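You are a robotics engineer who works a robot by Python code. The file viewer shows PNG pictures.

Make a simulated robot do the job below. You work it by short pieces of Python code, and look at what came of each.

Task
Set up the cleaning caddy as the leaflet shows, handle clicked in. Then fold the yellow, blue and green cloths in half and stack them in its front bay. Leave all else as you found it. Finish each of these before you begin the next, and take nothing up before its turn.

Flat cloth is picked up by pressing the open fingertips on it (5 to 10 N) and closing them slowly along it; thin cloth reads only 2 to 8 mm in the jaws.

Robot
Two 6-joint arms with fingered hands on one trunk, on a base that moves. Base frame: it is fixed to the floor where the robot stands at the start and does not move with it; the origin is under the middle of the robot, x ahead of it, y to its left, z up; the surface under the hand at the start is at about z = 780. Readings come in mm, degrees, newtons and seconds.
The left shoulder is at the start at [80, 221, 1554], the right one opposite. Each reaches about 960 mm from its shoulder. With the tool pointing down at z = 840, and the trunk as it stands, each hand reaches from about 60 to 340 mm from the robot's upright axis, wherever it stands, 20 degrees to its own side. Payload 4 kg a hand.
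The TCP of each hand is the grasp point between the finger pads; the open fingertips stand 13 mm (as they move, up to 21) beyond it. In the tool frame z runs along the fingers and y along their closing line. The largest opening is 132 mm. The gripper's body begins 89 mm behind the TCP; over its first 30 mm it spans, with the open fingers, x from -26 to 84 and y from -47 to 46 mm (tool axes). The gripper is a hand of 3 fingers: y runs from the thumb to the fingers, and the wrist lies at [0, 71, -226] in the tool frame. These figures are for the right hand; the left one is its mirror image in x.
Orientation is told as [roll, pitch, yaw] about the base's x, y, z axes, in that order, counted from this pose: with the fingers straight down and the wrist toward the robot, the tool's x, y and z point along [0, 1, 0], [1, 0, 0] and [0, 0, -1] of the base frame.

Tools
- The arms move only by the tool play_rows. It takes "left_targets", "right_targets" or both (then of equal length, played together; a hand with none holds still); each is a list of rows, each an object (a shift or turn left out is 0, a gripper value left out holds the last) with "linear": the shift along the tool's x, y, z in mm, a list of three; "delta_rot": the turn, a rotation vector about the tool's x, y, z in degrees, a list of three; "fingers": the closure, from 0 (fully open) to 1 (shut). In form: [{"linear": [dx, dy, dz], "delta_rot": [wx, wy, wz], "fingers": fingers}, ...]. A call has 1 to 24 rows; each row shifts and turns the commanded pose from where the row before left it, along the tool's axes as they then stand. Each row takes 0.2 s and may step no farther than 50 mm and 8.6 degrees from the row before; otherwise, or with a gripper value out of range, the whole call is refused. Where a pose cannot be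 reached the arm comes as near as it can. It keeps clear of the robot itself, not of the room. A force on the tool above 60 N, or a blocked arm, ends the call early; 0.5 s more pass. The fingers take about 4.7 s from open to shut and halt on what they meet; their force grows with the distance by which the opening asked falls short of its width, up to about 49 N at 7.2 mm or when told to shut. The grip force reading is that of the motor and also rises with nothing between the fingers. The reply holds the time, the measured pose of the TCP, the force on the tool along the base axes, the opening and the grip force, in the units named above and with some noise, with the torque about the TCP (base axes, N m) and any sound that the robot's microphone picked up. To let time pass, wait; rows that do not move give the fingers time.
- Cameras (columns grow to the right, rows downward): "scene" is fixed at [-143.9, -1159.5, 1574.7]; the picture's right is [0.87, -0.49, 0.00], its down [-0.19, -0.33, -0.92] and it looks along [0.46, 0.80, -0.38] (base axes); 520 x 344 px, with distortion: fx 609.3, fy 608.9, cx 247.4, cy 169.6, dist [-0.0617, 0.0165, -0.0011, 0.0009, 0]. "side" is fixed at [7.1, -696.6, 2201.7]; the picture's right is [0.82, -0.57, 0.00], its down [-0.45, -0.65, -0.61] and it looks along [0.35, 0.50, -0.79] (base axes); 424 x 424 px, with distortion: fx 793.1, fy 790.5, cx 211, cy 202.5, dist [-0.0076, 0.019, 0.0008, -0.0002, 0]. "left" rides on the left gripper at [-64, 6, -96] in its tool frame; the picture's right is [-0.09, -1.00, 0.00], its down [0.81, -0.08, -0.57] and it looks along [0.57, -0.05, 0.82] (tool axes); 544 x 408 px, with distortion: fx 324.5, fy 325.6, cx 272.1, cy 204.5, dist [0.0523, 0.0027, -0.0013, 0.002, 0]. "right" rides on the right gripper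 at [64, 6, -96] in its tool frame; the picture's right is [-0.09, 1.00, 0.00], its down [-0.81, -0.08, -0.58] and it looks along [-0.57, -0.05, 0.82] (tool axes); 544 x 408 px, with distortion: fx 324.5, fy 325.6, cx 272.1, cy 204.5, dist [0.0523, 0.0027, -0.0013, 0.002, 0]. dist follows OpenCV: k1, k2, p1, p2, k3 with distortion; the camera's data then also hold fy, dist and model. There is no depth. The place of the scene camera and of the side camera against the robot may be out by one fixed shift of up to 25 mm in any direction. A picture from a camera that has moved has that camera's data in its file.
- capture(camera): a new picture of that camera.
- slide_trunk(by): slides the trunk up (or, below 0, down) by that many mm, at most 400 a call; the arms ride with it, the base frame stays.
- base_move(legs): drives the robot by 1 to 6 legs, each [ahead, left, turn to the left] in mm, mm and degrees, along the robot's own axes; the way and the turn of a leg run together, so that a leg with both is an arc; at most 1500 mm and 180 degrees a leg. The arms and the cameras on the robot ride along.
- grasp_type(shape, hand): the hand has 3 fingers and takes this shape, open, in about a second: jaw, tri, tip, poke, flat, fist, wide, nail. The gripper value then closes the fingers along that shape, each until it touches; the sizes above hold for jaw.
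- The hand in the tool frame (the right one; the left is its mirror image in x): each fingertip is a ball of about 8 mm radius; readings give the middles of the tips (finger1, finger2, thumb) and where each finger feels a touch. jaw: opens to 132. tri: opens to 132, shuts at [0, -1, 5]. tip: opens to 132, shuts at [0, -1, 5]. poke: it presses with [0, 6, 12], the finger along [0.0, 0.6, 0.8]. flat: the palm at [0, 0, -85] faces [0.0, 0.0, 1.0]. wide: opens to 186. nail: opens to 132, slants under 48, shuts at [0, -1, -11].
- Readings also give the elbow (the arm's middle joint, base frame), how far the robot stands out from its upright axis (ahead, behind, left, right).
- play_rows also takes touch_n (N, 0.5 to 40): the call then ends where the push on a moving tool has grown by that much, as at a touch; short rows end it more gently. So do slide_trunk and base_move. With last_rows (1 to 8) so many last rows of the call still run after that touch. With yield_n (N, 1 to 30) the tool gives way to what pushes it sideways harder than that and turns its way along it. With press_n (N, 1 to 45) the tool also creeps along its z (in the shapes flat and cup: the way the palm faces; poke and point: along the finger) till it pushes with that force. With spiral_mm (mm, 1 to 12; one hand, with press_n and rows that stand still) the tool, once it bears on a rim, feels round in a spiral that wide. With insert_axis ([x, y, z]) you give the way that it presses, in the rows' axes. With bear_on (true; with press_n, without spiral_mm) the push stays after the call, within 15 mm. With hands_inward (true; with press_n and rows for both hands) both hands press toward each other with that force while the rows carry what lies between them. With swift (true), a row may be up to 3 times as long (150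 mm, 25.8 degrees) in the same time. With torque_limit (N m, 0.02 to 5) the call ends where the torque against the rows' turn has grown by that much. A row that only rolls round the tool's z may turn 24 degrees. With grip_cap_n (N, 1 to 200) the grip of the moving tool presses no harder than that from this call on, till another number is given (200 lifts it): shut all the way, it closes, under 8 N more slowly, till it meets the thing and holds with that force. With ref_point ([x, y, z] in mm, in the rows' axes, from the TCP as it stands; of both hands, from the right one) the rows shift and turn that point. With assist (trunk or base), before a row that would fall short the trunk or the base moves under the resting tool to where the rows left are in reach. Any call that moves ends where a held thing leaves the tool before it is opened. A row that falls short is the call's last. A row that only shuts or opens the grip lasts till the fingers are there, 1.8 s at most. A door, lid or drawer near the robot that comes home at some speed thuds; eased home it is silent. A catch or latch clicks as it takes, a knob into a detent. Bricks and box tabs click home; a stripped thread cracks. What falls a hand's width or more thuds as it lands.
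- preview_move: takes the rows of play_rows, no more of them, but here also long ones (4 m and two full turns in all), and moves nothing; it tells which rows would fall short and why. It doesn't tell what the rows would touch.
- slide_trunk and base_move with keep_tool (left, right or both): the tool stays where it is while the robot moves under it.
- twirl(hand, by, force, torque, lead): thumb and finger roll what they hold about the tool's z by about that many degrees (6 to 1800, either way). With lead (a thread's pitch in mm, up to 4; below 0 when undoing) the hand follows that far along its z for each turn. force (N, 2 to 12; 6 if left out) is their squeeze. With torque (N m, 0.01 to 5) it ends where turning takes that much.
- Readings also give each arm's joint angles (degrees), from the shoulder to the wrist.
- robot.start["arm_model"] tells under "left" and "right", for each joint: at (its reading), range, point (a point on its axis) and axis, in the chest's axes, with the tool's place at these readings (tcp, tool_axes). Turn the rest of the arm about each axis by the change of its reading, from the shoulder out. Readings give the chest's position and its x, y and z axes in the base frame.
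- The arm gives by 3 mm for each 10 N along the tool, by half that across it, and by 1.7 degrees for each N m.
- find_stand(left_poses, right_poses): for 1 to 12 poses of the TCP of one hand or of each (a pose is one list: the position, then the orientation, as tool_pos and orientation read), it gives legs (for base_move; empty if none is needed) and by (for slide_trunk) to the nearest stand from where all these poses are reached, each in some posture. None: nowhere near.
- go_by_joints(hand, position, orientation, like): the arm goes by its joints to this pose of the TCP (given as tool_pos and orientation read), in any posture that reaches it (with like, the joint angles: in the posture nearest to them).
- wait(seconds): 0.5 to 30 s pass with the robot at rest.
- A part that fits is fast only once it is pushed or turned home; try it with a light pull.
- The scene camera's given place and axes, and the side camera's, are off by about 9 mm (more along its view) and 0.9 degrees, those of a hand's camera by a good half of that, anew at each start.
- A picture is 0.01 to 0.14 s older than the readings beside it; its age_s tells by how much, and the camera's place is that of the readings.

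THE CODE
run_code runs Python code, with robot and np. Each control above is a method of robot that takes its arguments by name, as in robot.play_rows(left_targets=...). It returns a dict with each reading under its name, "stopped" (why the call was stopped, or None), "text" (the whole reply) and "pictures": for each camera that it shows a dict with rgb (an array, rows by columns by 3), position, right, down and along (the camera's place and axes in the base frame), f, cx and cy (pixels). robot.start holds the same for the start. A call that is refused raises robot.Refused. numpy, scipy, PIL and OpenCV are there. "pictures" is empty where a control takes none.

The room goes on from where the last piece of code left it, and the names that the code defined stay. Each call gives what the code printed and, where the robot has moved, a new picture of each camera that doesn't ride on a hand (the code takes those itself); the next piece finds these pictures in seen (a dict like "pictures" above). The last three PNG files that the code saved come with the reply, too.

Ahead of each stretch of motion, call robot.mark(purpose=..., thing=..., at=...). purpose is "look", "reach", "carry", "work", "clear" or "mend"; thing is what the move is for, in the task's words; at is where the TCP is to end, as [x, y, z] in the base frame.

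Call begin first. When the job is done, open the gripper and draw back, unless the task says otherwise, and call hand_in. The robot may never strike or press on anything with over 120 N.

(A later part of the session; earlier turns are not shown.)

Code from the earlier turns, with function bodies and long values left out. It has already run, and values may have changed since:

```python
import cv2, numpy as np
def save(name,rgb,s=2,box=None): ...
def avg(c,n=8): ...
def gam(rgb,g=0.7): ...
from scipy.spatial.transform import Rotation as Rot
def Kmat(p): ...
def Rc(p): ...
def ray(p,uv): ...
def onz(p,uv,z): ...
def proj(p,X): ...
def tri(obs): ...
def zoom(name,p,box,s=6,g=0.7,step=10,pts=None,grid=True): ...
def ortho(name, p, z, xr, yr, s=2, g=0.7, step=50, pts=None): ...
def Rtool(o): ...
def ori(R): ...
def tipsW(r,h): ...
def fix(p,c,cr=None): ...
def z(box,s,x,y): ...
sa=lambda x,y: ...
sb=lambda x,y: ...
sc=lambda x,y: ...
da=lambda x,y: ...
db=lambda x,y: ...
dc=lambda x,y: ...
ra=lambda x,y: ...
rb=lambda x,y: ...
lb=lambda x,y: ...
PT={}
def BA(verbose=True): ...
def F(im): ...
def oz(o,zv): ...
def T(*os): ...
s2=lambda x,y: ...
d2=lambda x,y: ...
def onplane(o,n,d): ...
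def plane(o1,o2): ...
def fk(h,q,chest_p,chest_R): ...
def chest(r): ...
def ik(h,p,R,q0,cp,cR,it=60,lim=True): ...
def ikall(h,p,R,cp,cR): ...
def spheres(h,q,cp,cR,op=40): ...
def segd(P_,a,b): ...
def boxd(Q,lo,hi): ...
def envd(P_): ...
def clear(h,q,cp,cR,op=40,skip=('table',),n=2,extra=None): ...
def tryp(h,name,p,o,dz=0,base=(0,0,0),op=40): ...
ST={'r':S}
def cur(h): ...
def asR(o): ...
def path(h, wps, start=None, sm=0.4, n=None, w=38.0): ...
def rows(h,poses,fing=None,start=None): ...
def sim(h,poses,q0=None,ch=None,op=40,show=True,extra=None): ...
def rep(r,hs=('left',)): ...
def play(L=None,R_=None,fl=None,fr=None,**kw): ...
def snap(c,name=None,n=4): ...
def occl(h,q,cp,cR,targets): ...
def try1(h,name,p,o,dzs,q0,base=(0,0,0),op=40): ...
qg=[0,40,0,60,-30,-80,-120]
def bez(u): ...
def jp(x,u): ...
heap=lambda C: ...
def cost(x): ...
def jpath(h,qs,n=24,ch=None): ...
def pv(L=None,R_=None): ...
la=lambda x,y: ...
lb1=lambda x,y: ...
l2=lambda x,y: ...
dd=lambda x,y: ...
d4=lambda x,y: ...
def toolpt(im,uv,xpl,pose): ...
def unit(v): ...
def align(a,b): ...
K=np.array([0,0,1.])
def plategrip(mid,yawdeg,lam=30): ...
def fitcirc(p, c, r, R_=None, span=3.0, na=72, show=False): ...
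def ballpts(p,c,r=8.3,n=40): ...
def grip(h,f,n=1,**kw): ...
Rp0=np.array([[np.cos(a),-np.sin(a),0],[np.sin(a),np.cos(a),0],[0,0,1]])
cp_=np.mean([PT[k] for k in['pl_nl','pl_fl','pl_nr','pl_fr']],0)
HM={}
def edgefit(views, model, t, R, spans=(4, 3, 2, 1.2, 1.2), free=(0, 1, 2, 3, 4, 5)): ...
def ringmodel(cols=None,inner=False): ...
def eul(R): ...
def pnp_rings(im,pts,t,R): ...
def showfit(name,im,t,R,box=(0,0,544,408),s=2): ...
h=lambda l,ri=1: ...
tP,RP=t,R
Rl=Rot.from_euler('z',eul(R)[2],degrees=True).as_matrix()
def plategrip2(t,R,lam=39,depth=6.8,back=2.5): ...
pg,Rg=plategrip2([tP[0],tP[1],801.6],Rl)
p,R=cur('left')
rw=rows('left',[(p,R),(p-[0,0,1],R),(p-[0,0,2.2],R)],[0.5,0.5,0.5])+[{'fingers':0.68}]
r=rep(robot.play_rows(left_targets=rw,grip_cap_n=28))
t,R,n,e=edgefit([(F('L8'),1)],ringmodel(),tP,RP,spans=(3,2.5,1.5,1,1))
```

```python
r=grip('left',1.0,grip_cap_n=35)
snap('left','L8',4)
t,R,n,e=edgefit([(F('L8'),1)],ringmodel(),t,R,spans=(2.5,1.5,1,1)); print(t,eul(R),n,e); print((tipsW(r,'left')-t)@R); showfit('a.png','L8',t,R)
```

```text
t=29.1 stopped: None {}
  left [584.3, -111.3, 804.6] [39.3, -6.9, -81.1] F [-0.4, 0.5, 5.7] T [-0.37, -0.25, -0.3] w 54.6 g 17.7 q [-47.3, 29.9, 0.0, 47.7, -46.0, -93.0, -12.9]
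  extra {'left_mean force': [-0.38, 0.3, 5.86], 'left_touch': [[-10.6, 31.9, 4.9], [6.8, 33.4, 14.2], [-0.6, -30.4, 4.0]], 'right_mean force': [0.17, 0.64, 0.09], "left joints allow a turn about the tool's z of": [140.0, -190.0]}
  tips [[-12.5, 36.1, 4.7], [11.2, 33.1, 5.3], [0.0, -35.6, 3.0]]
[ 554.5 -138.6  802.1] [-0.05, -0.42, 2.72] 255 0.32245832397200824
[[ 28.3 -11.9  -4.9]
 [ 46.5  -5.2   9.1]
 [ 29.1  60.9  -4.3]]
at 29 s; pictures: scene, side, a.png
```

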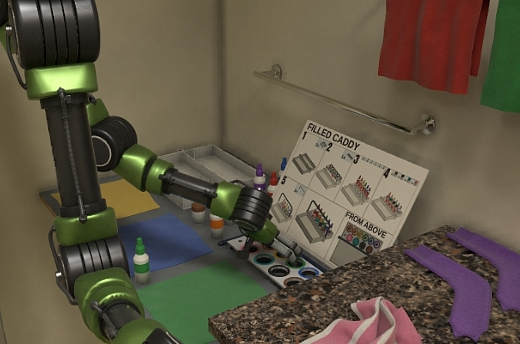

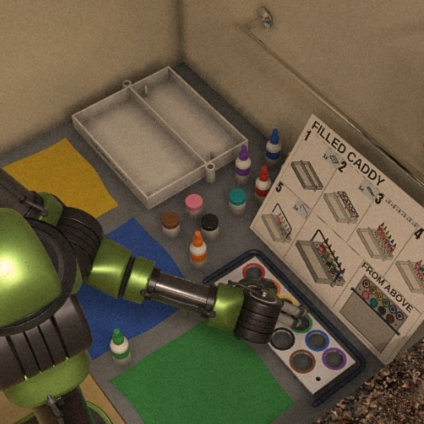

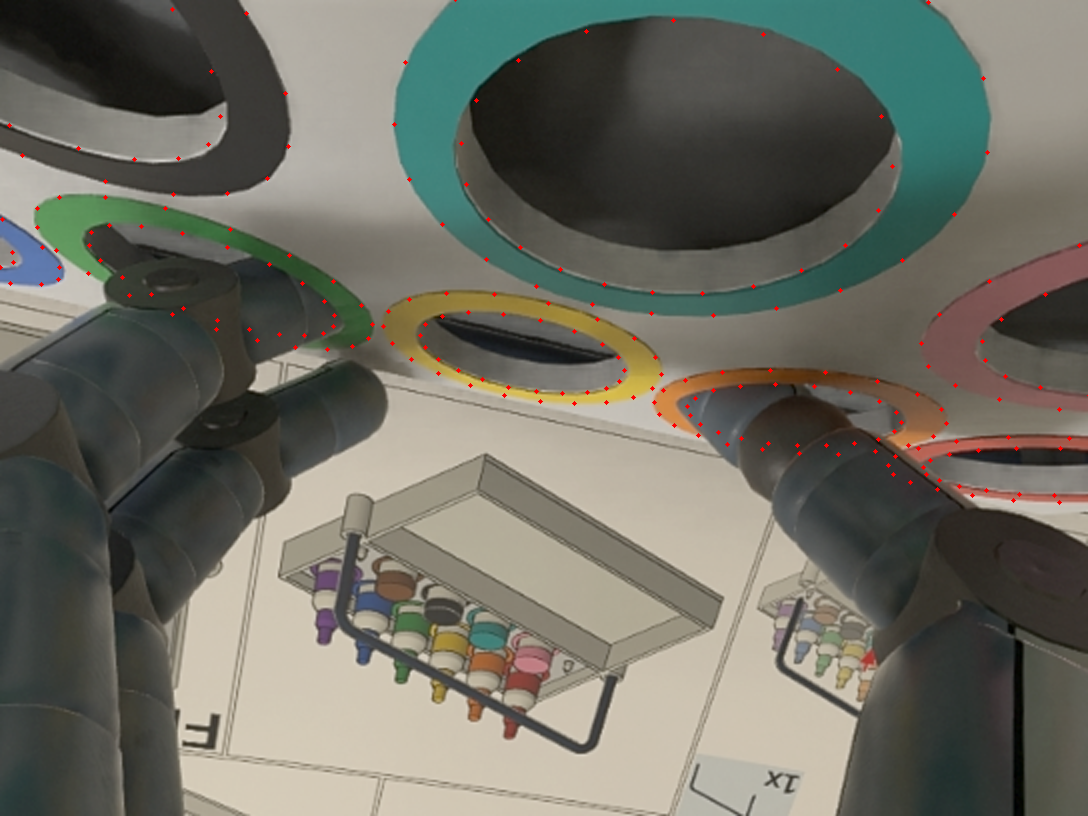

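```python
robot.mark(purpose='carry',thing='caddy insert',at=[731,455,806])
p,R_=cur('left'); rel=(R_.T@(t-p),R_.T@R)
r=play(path('left',[(p+[2,0,35],Rg,35)])); print(r['left_fingertips'])
def platepose(im,rel,spans=(3,2.5,1.5,1,1)):
    snap('left',im,4); p,R_=cur('left')
    t,R,n,e=edgefit([(F(im),1)],ringmodel(),p+R_@rel[0],R_@rel[1],spans=spans); print('plate',t,eul(R),n,round(e,2)); print('tips',((tipsW(ST['r'],'left')-t)@R).round(1).tolist()); showfit('a.png',im,t,R)
    return t,R,(R_.T@(t-p),R_.T@R)
t,R,rel=platepose('L9',rel)
```

```text
t=31.4 stopped: None {}
  left [586.7, -109.9, 836.3] [38.2, -5.4, -80.9] F [-0.3, 0.4, -2.8] T [-0.02, -0.18, -0.18] w 46.0 g 34.7 q [-47.0, 29.1, 0.0, 54.8, -46.6, -98.5, -18.9]
  extra {'left_touch': [[-11.6, 36.8, 5.3], [8.9, 10.0, 10.0], [-1.3, -24.2, 2.6]], "left joints allow a turn about the tool's z of": [140.0, -200.0]}
[[-11.5, 41.0, 5.5], [12.0, 13.3, 1.4], [-0.1, -28.8, 2.7]]
plate [ 557.4 -137.8  833.6] [2.22, 0.53, 4.93] 102 0.58
tips [[29.0, -17.1, -3.9], [42.6, 13.8, 10.1], [31.1, 53.6, -4.0]]
at 31 s; pictures: scene, side, a.png
```

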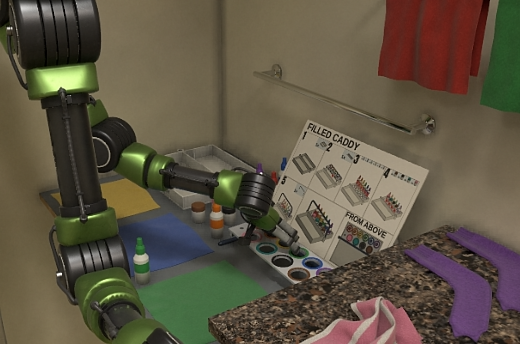

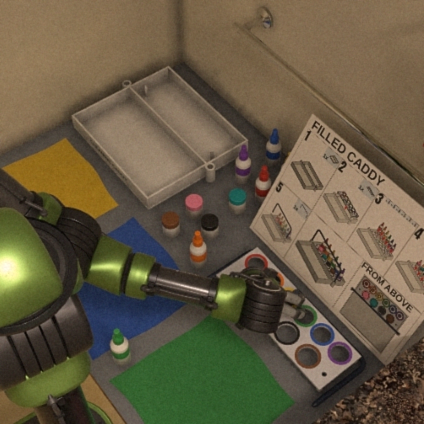

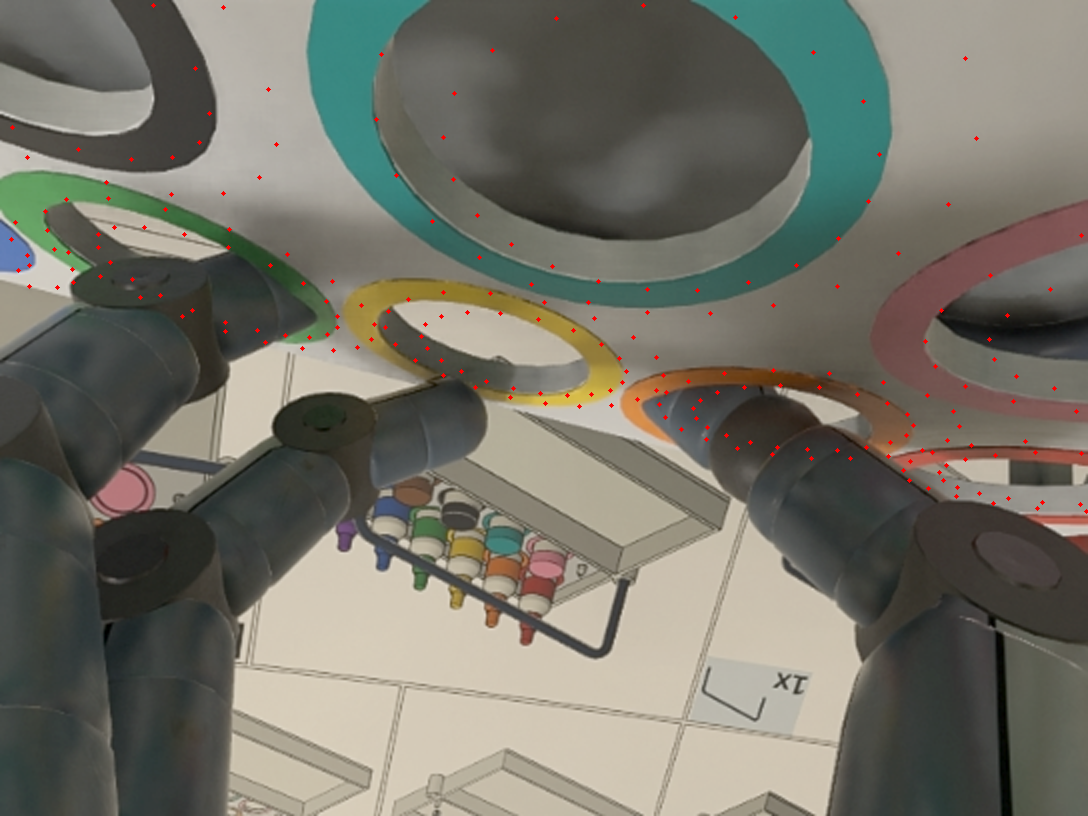

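```python
t,R=pnp_rings('L9',{'green':h([(0,190),(50,171),(335,322)]),'yellow':h([(344,303),(430,279),(623,377),(550,406)]),'orange':h([(621,402),(745,368),(914,428)]),'teal':h([(308,50),(640,306),(891,130)]),'black':h([(165,0),(216,110),(130,171)]),'pink':h([(872,335),(1080,204),(1050,421)])},t,R); print(t,eul(R))
t,R,n,e=edgefit([(F('L9'),1)],ringmodel(),t,R,spans=(1.5,1,1)); print(t,eul(R),n,e); print((tipsW(ST['r'],'left')-t)@R); showfit('a.png','L9',t,R)
p,R_=cur('left'); rel=(R_.T@(t-p),R_.T@R)
snap('side','sideT',6); showfit('b.png','sideT',t,R,(200,230,380,410),6)
```

```text
[ 558.3 -144.1  832.5] [4.09, -0.73, 4.58]
[ 558.3 -144.   832.7] [3.72, -0.87, 4.24] 230 0.4455766033025811
[[ 28.7 -10.5  -3.6]
 [ 42.4  20.9   9.2]
 [ 30.   60.2  -5.6]]
at 31 s; pictures: a.png, b.png
```

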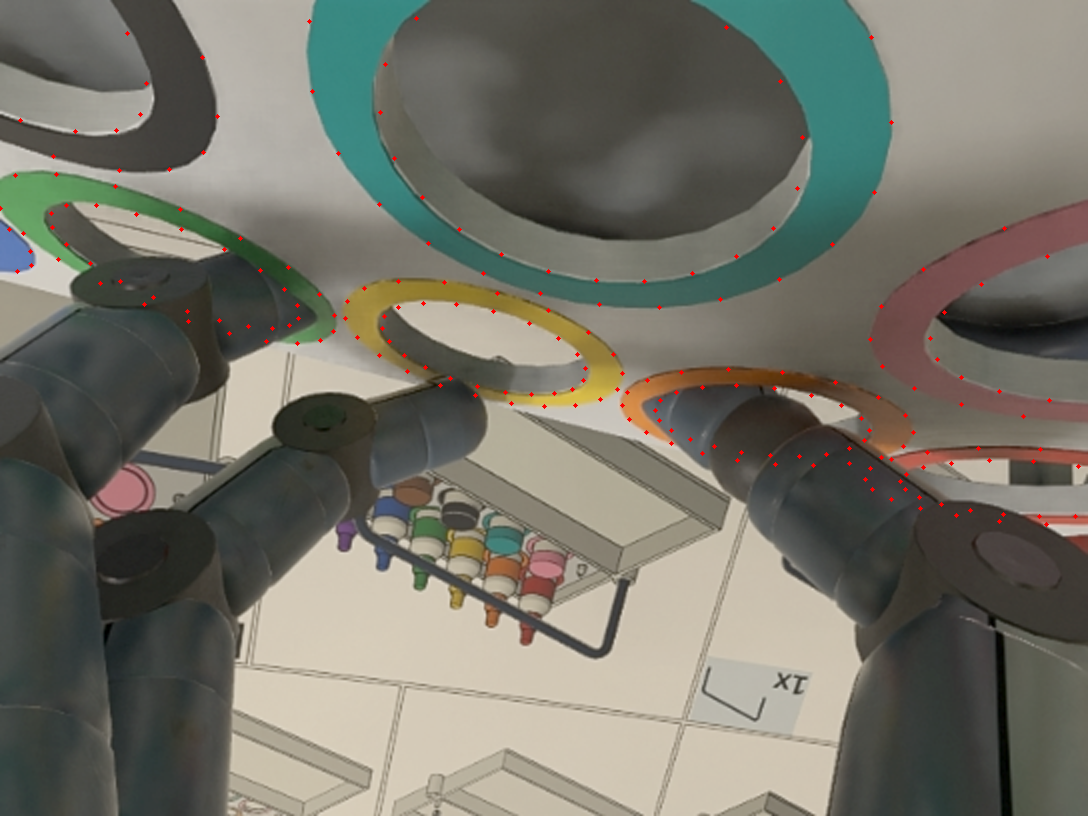

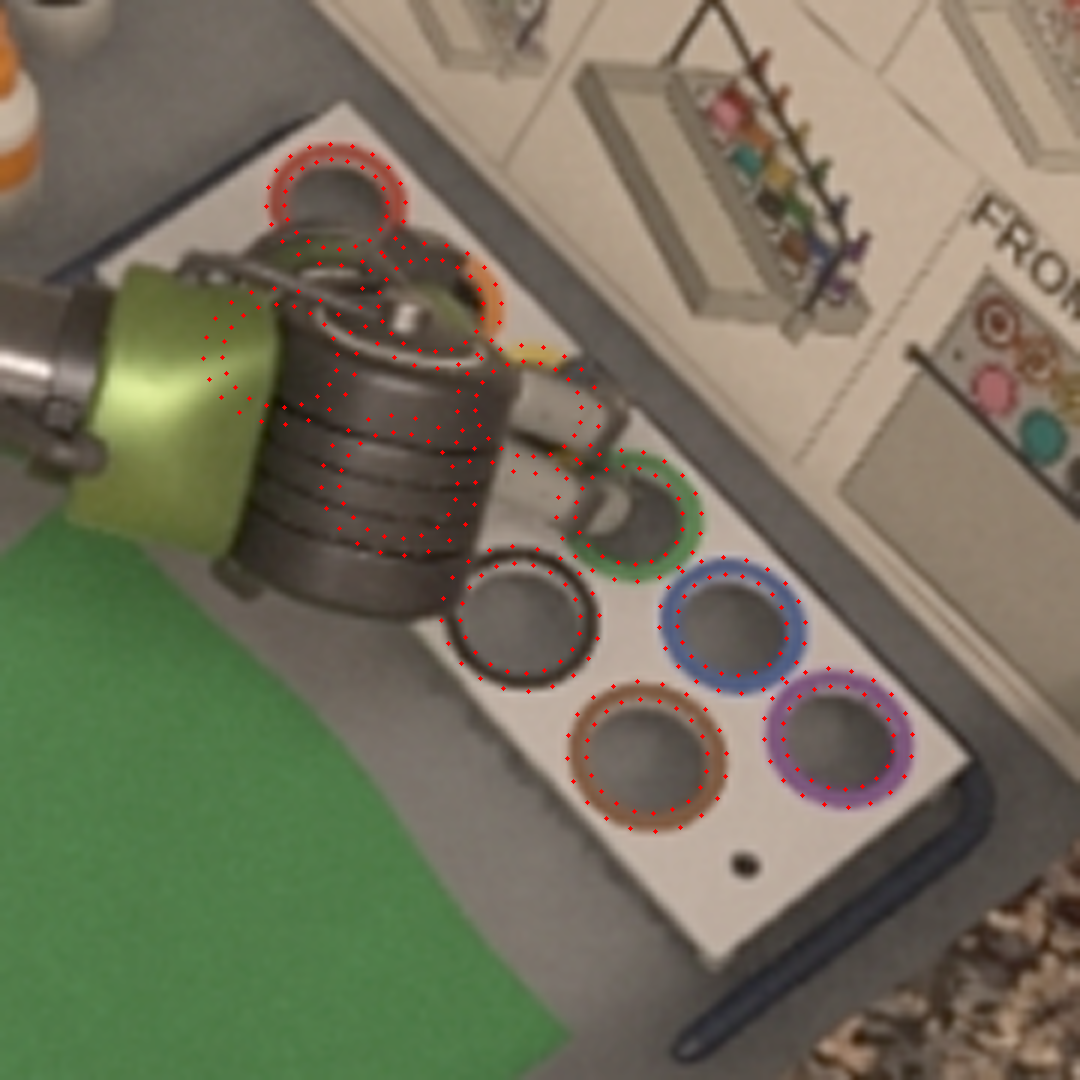

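```python
r=rep(robot.wait(seconds=3)); print(r['left_fingertips'])
t,R,rel=platepose('L9',rel,spans=(2.5,1.5,1,1))
```

```text
t=34.4 stopped: None {}
  left [586.8, -110.3, 837.0] [38.2, -5.4, -80.9] F [0.1, 0.0, -2.6] T [0.02, -0.12, -0.13] w 45.4 g 34.8 q [-47.1, 29.2, 0.0, 54.8, -46.6, -98.5, -18.9]
  extra {'left_mean force': [-0.25, 0.1, -2.81], 'left_touch': [[-11.2, 37.8, 4.4], [8.9, 9.8, 10.8], [-1.2, -23.1, 2.9]], 'right_mean force': [0.13, 0.67, 0.1]}
[[-11.9, 41.5, 6.3], [12.0, 12.7, 1.9], [-0.2, -27.9, 1.7]]
plate [ 558.8 -145.4  834.9] [3.66, 1.4, 4.19] 215 0.38
tips [[28.9, -10.2, -4.9], [41.9, 22.4, 8.8], [29.1, 60.3, -5.1]]
at 34 s; pictures: scene, side, a.png
```

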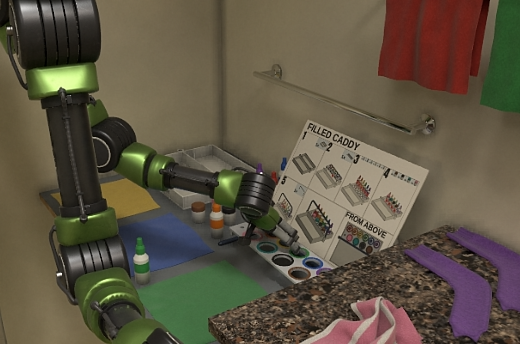

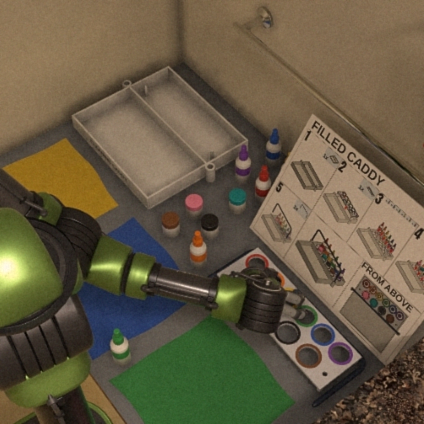

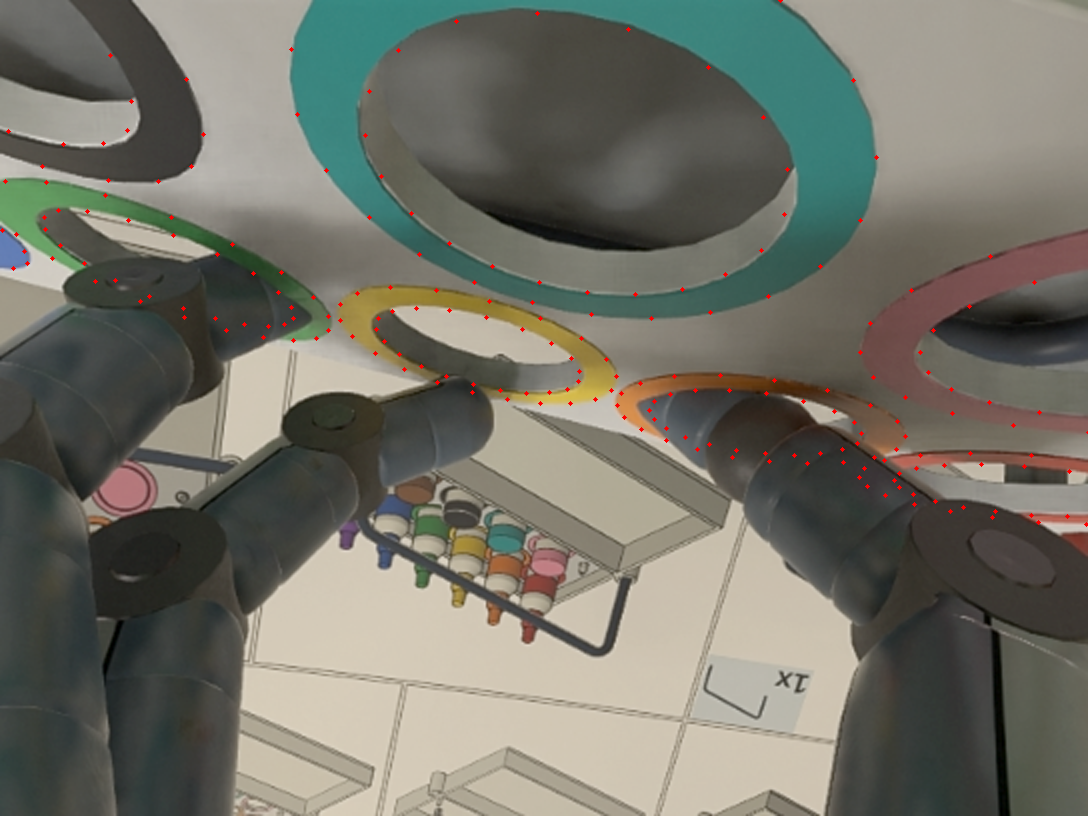

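```python
def Rz(a): return Rot.from_euler('z',a,degrees=True).as_matrix()
def tool_for(t,R,rel): Rt=R@rel[1].T; return np.array(t,float)-Rt@rel[0],Rt
RB=Rz(3.15); tB=np.array([702.3,431.6,804.6])
W=[(*tool_for([565,-140,938],RB,rel),90),(*tool_for([650,230,942],RB,rel),170),(*tool_for([702.3,431.6,930],RB,rel),150),(*tool_for([702.3,431.6,854],RB,rel),70)]
PL=path('left',W); sim('left',PL,op=60); pv(PL)
robot.mark(purpose='carry',thing='caddy insert',at=tool_for(tB,RB,rel)[0].round().tolist())
r=play(PL); print(r['left_fingertips'])
t,R,rel=platepose('L10',rel)
snap('side','sideT',8); snap('scene','sceneT',8); showfit('b.png','sideT',t,R,(100,50,280,200),7);  showfit('c.png','sceneT',t,R,(160,115,290,215),9)
```

```text
left 32 rows; ik err 0.2 end [ 20.  28.  59. -33. -52. -72.] min [ -47.   13.   56.  -48. -106.  -79.] max [ 20.  29.  96. -29. -52. -20.] 
    [(56, 'leaflet', 'fing', 14), (70, 'bwall', 'fing', 26), (79, 'table', 'cam', 0), (95, 'lwall', 'fing', 26)]
preview: ['every row is in reach']
t=41.8 stopped: None {}
  left [730.9, 466.8, 854.4] [39.1, -9.0, -81.9] F [-0.2, 0.3, -1.6] T [-0.04, -0.05, -0.14] w 44.2 g 34.7 q [19.7, 27.2, 0.0, 61.0, -32.8, -52.8, -72.5]
  extra {'left_touch': [[-11.5, 37.8, 4.6], [7.9, 11.1, 12.1], [0.0, -23.1, 3.2]], "left joints allow a turn about the tool's z of": [50.0, -280.0]}
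[[-12.3, 41.7, 4.8], [11.9, 13.3, 2.2], [-0.2, -27.9, 1.7]]
plate [702.4 431.8 853. ] [0.25, -0.35, 2.94] 109 0.6
tips [[27.6, -9.9, -3.5], [42.0, 22.3, 8.9], [28.6, 60.8, -4.8]]
at 42 s; pictures: scene, side, a.png, b.png, c.png
```

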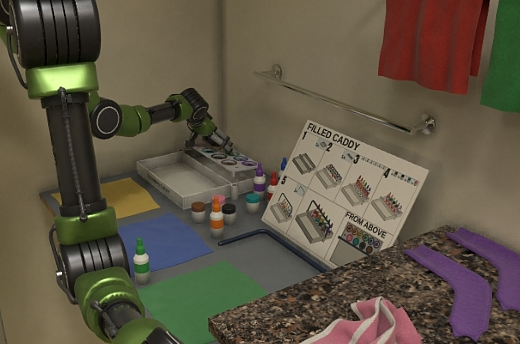

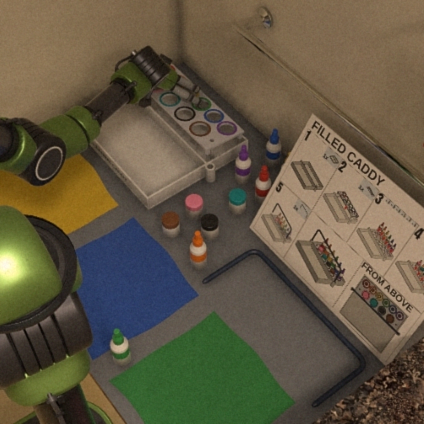

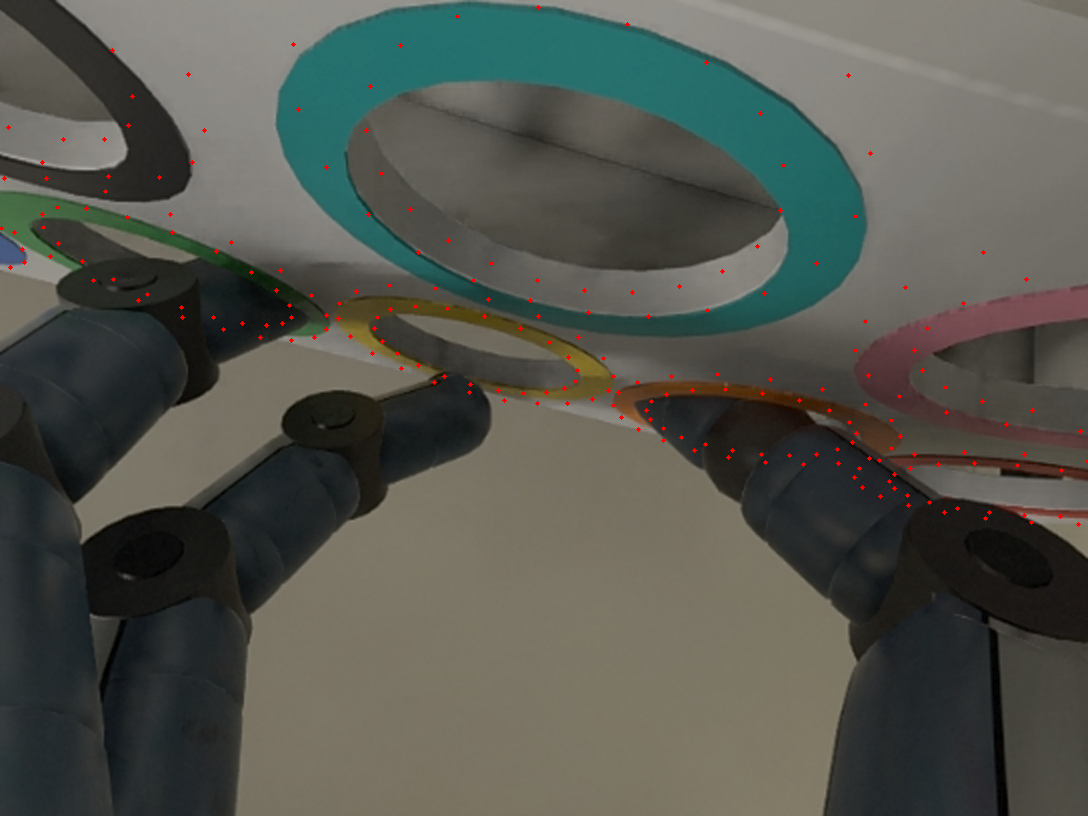

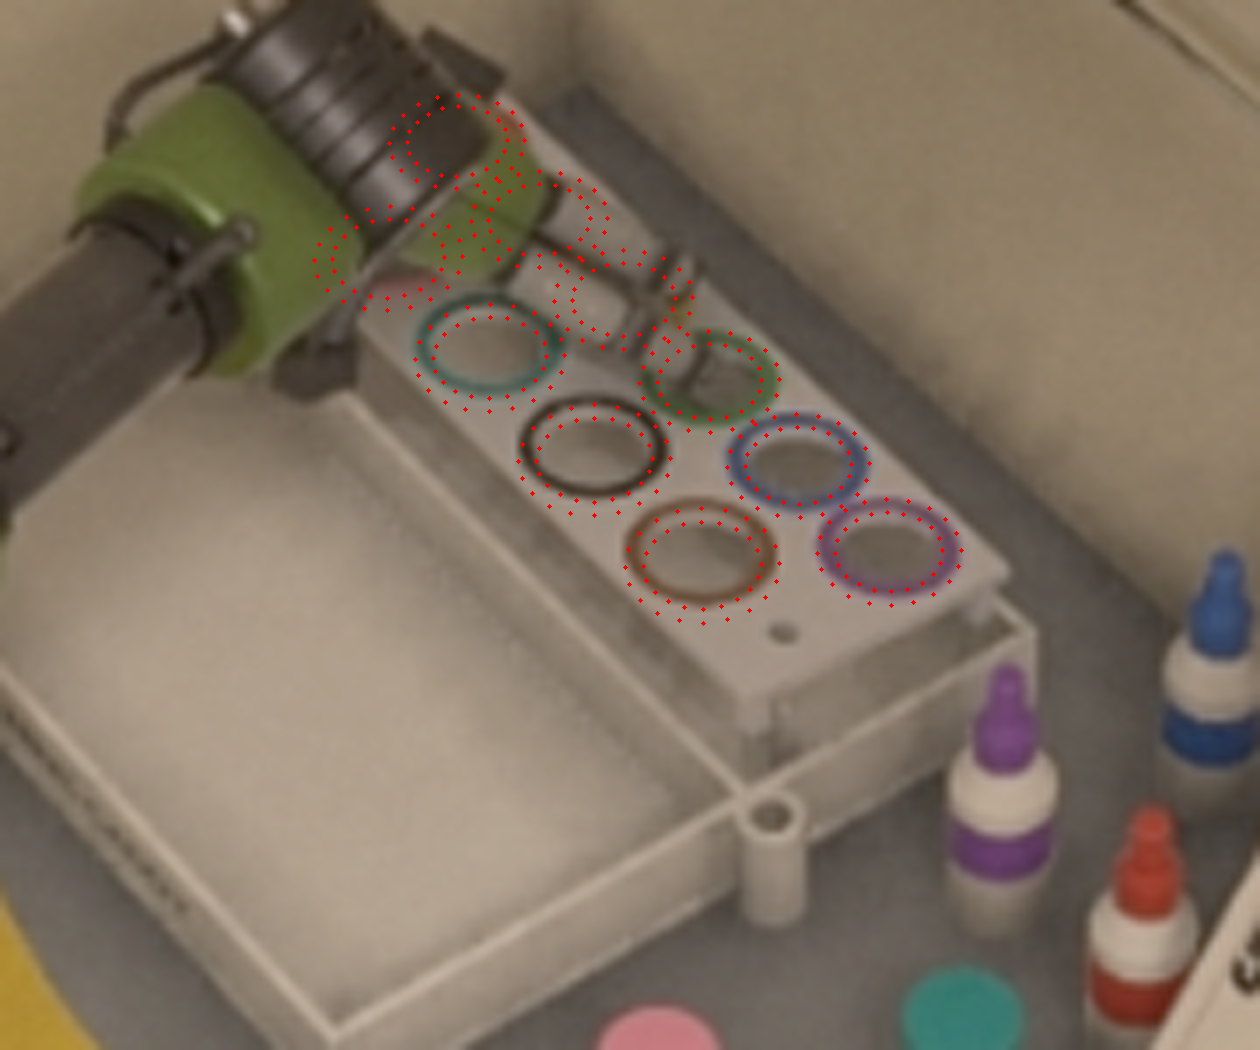

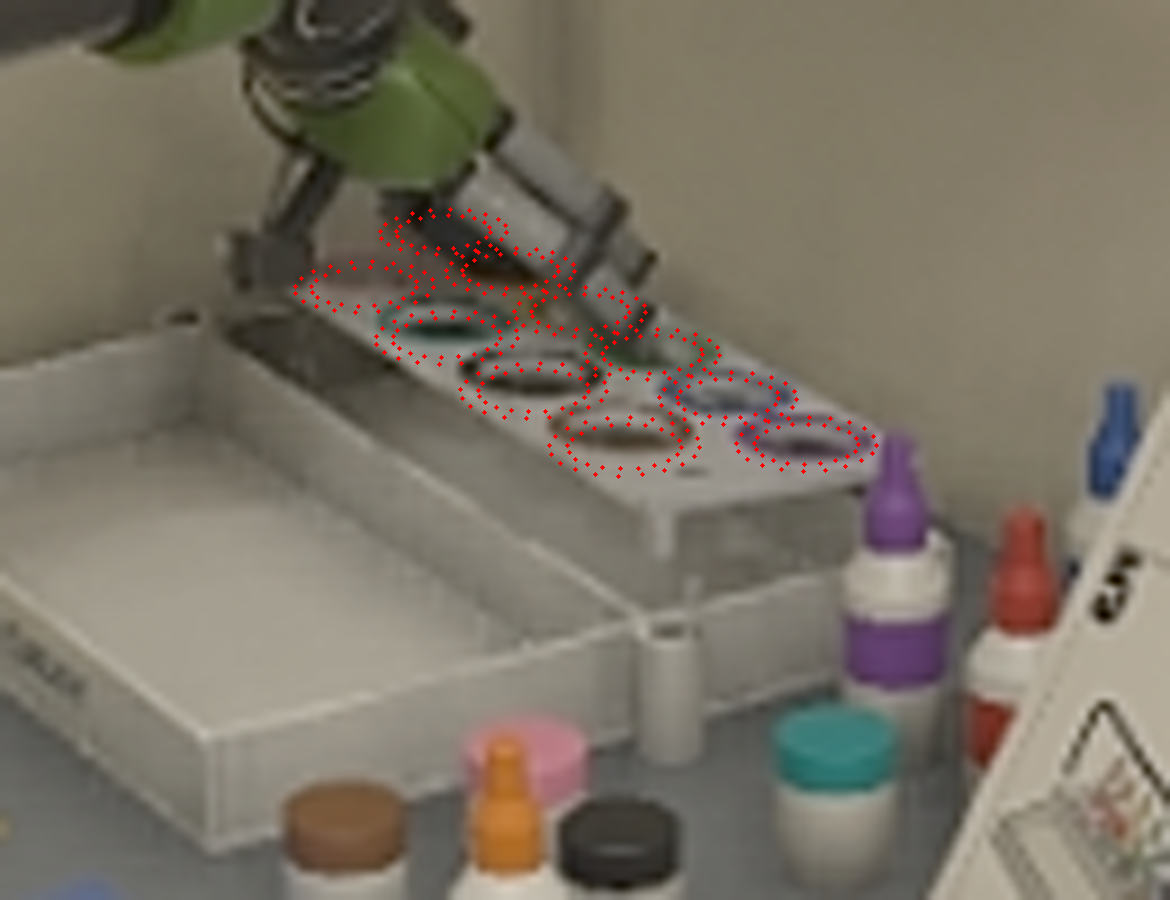

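```python
t,R=pnp_rings('L10',{'green':h([(0,192),(328,323)]),'yellow':h([(336,315),(390,296),(612,378),(540,400)]),'orange':h([(616,402),(710,380),(900,440)]),'teal':h([(277,115),(480,2),(660,337),(866,222)]),'black':h([(55,0),(190,170),(130,202)]),'pink':h([(856,372),(1080,287),(1050,446)])},t,R); print(t,eul(R))
t,R,n,e=edgefit([(F('L10'),1)],ringmodel(),t,R,spans=(1.5,1,1)); print('hand',t,eul(R),n,e); print((tipsW(ST['r'],'left')-t)@R); showfit('a.png','L10',t,R)
t2,R2,n,e=edgefit([(F('sideT'),1)],ringmodel(['teal','black','brown','blue','purple']),t,R,spans=(3,3),free=(0,1,5)); print('side',t2,eul(R2),n,e)
p,R_=cur('left'); rel=(R_.T@(t-p),R_.T@R)
sz=lambda x,y:('side0',z((100,50),7,x,y)); cz=lambda x,y:('scene0',z((160,115),9,x,y))
print('hole R',T(sz(784,632),cz(693,470)),'model',t+R@[-26,-135.3,0])
print('corner fr',oz(sz(1010,572),(t+R@[54.3,-152.6,0])[2]),t+R@[54.3,-152.6,0])
showfit('b.png','sideT',t,R,(100,50,280,200),7)
```

```text
[702.4 432.  855.6] [0.02, 3.85, 3.07]
hand [702.3 432.  855.7] [-0.19, 4.09, 2.84] 208 0.38671822001292777
[[ 28.1 -10.1  -4.1]
 [ 41.4  22.1   9.6]
 [ 29.1  60.6  -4.8]]
side [703.2 432.9 855.7] [-0.19, 4.09, 2.6] 297 0.1362568793551967
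hole R (array([683.1, 295.6, 859.6]), [0.07, 0.05]) model [683.2 295.6 858. ]
corner fr [762.5 280.7 852.3] [764.  282.3 852.3]
at 42 s; pictures: a.png, b.png
```

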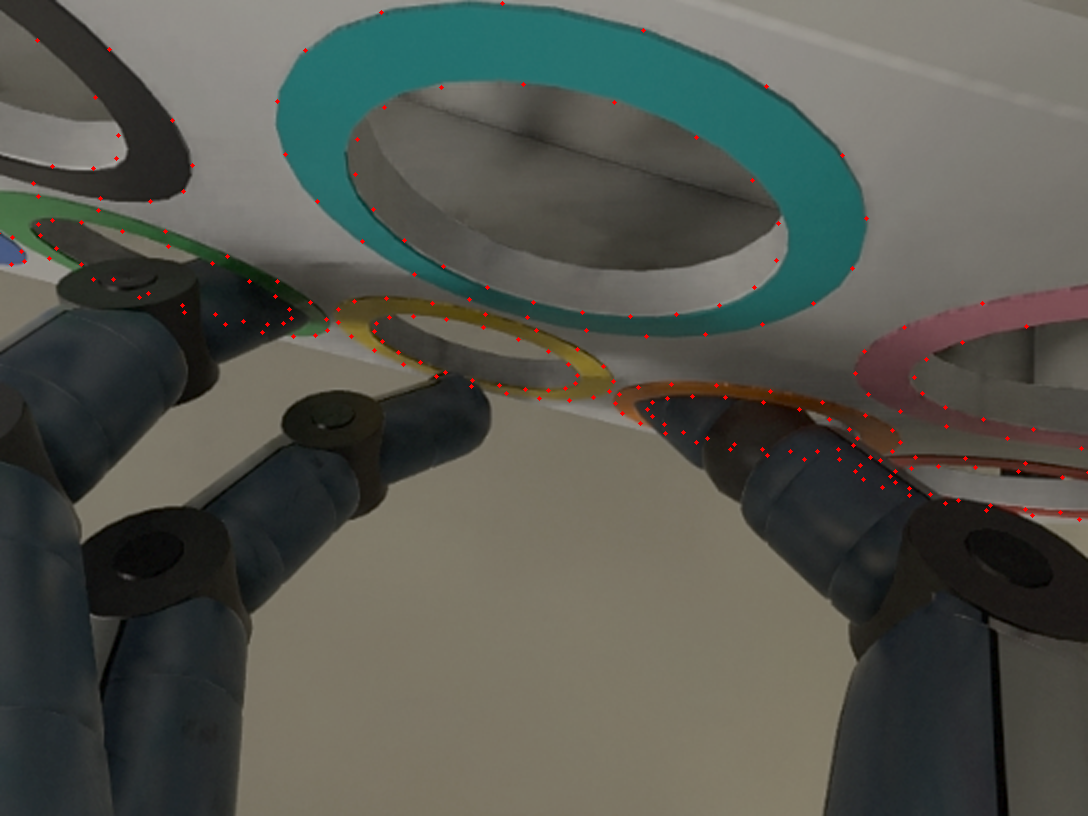

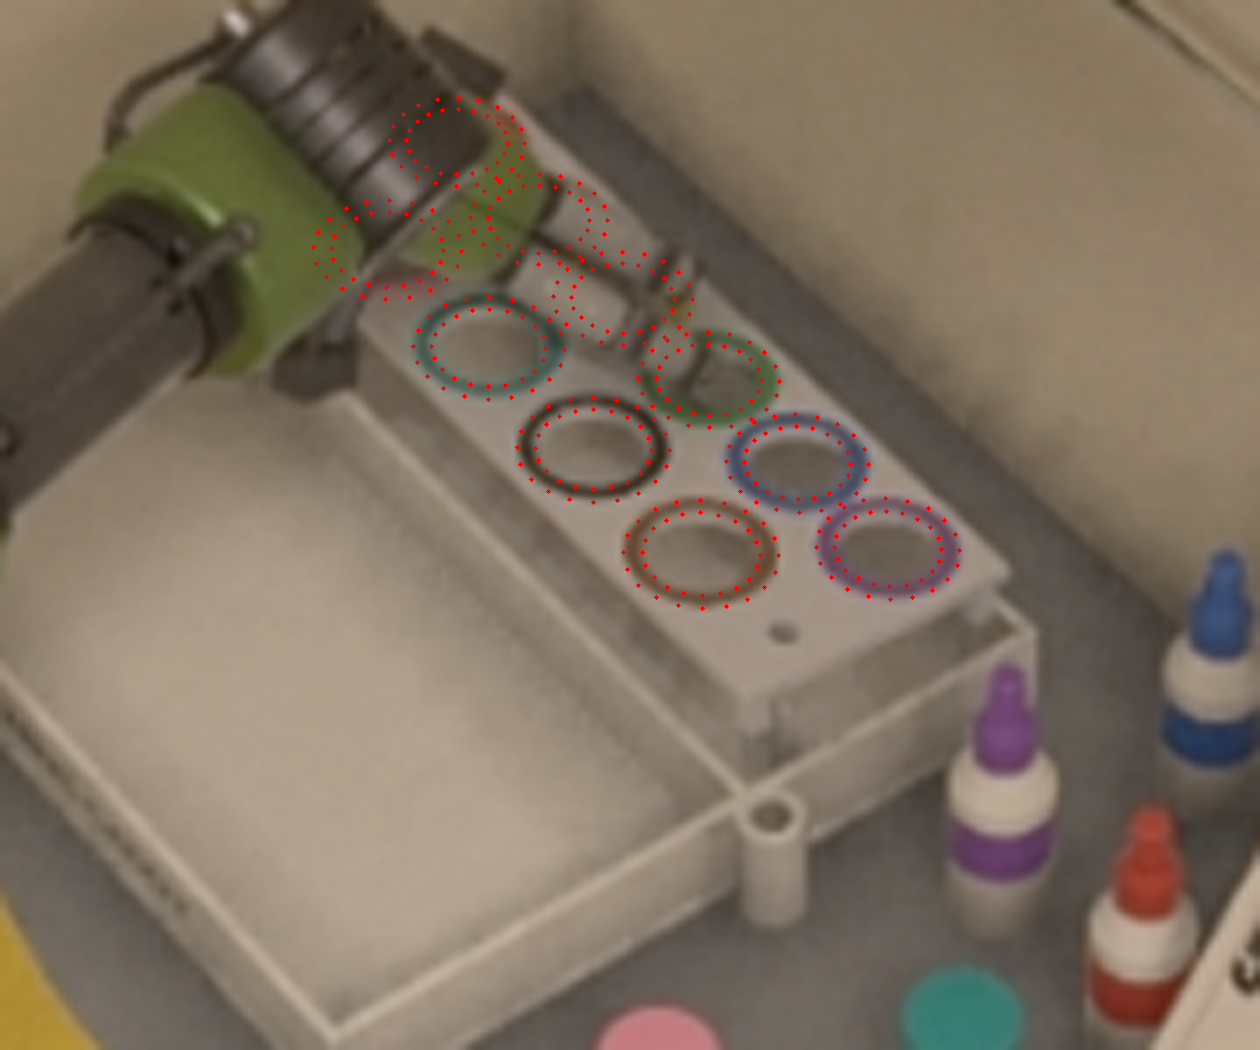

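```python
RB2=Rz(3.2)@Rot.from_euler('y',0.3,degrees=True).as_matrix()
W=[(*tool_for([702.3,431.8,846],RB2,rel),18),(*tool_for([702.3,431.8,832],RB2,rel),20),(*tool_for([702.3,431.8,818],RB2,rel),12),(*tool_for([702.3,431.8,802],RB2,rel),15)]
PL=path('left',W,sm=0.2,w=12); print(len(PL))
r=play(PL,touch_n=6); print(r['left_fingertips'])
t,R,rel2=platepose('L11',rel)
snap('side','sideT',8); showfit('b.png','sideT',t,R,(100,50,280,200),7)
```

```text
18
t=46.0 stopped: stopped in row 18 (left hand): the force on the tool changed by as much as was asked; the commanded pose now lies on the row's line, as far along as the tool got {}
  left [730.7, 466.7, 809.3] [43.2, -9.2, -82.5] F [-0.1, 0.2, 0.6] T [0.01, -0.18, -0.14] w 44.5 g 35.7 q [20.1, 27.4, 0.0, 51.2, -38.9, -41.6, -62.1]
  extra {'left_touch': [[-10.6, 37.9, 5.3], [7.6, 12.4, 11.9], [-0.8, -22.2, 2.1]], "left joints allow a turn about the tool's z of": [50.0, -100.0], 'stopped in row 18 (left hand)': "the force on the tool changed by as much as was asked; the commanded pose now lies on the row's line, as far along as the tool got"}
[[-12.2, 43.3, 4.4], [12.2, 13.7, 3.3], [-0.2, -27.9, 1.7]]
plate [702.2 431.7 808.4] [-0.04, -0.16, 2.87] 190 0.46
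tips [[28.0, -11.4, -3.7], [42.4, 21.9, 8.8], [29.1, 60.9, -5.0]]
at 46 s; pictures: scene, side, a.png, b.png
```

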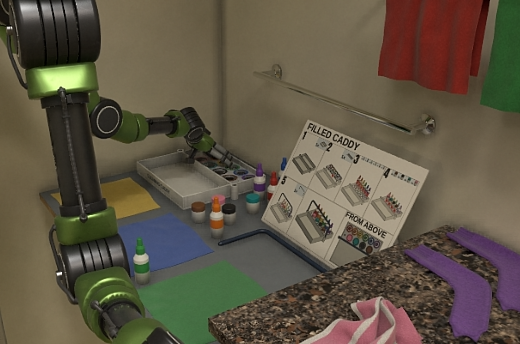

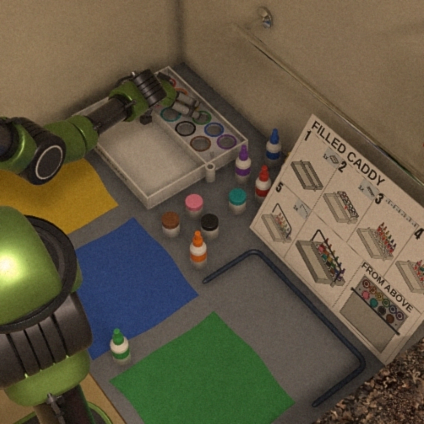

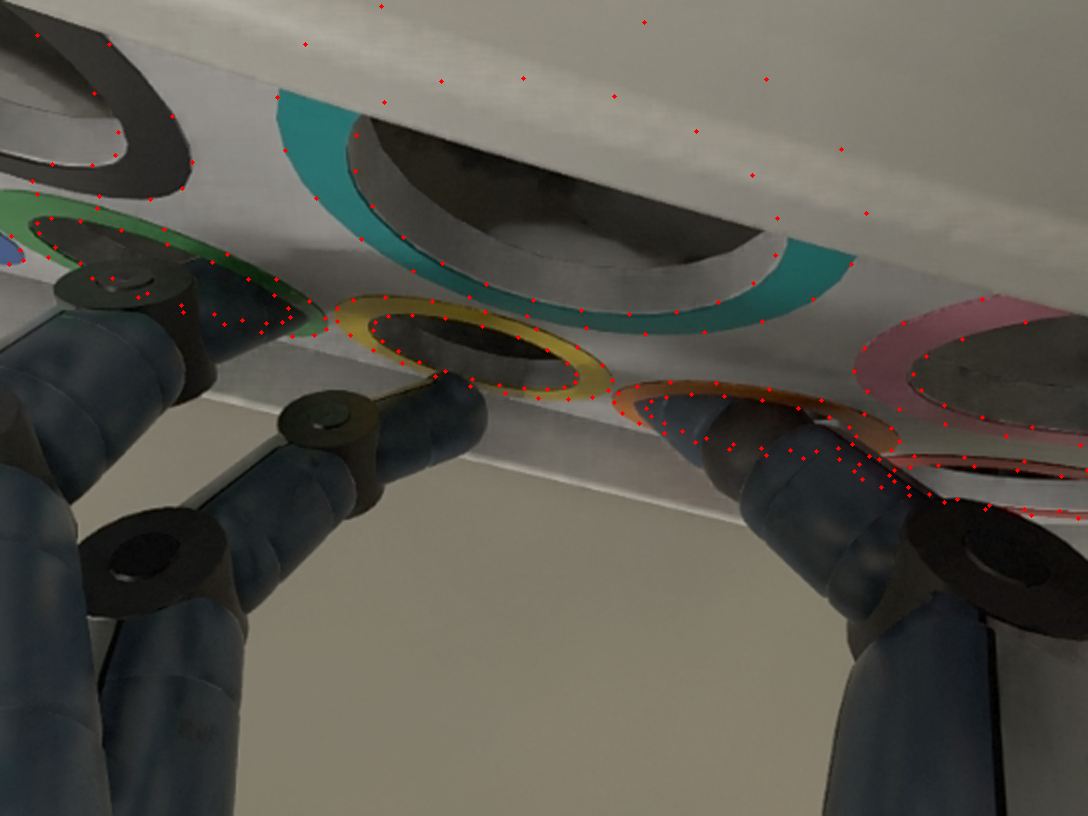

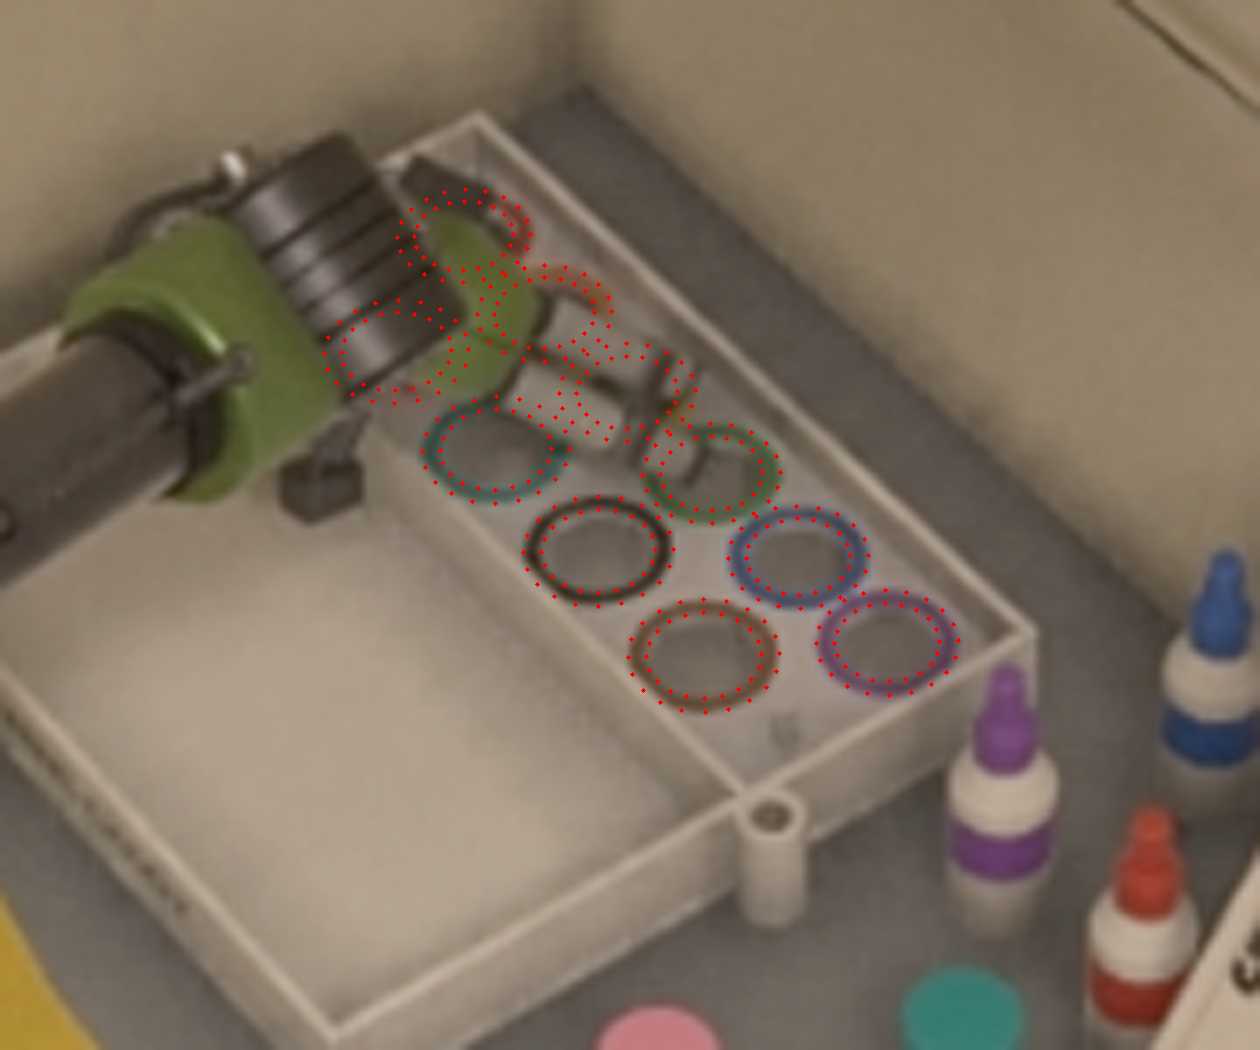

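```python
ZT=780.3
def profpts(p,c,prof,axis=K):
    out=[]
    for zz,rr in prof:
        q=np.array(c)+axis*zz; s=unit(np.cross(axis,q-p['position'])); out+=[q+rr*s,q-rr*s]
    return np.array(out)
BP=[(0,16.3),(15,16.3),(30,16.3),(45,16.3),(60,16.3),(68,16.3),(78,10),(85,10),(92,10),(97,6),(105,5.7),(112.3,5.3)]
p=F('L1'); pts=np.concatenate([proj(p,profpts(p,[PT[k][0],PT[k][1],ZT],BP)) for k in['t_purple','t_blue']])
zoom('a.png',p,(60,220,200,400),6,g=0.6,pts=pts,grid=False)
p=F('R0'); zoom('b.png',p,(160,45,245,140),10,g=0.6,pts=proj(p,profpts(p,[PT['t_orange'][0],PT['t_orange'][1],ZT],BP)),grid=False)
# yellow bottle from the little that shows of it
p=F('L1')
for uv,zz in[((85,321),ZT+58),((88,300),ZT+33)]: print('yellow edge',onz(p,uv,zz))
print(oz(db(838,322),892.6))
p=F('sideT'); zoom('c.png',p,(255,120,310,190),14,g=0.7,pts=proj(p,profpts(p,[783,143,ZT],BP)),grid=False)
```

```text
yellow edge [771.7 159.7 838.3]
yellow edge [767.9 152.8 813.3]
[783.2 142.7 892.6]
at 46 s; pictures: a.png, b.png, c.png
```

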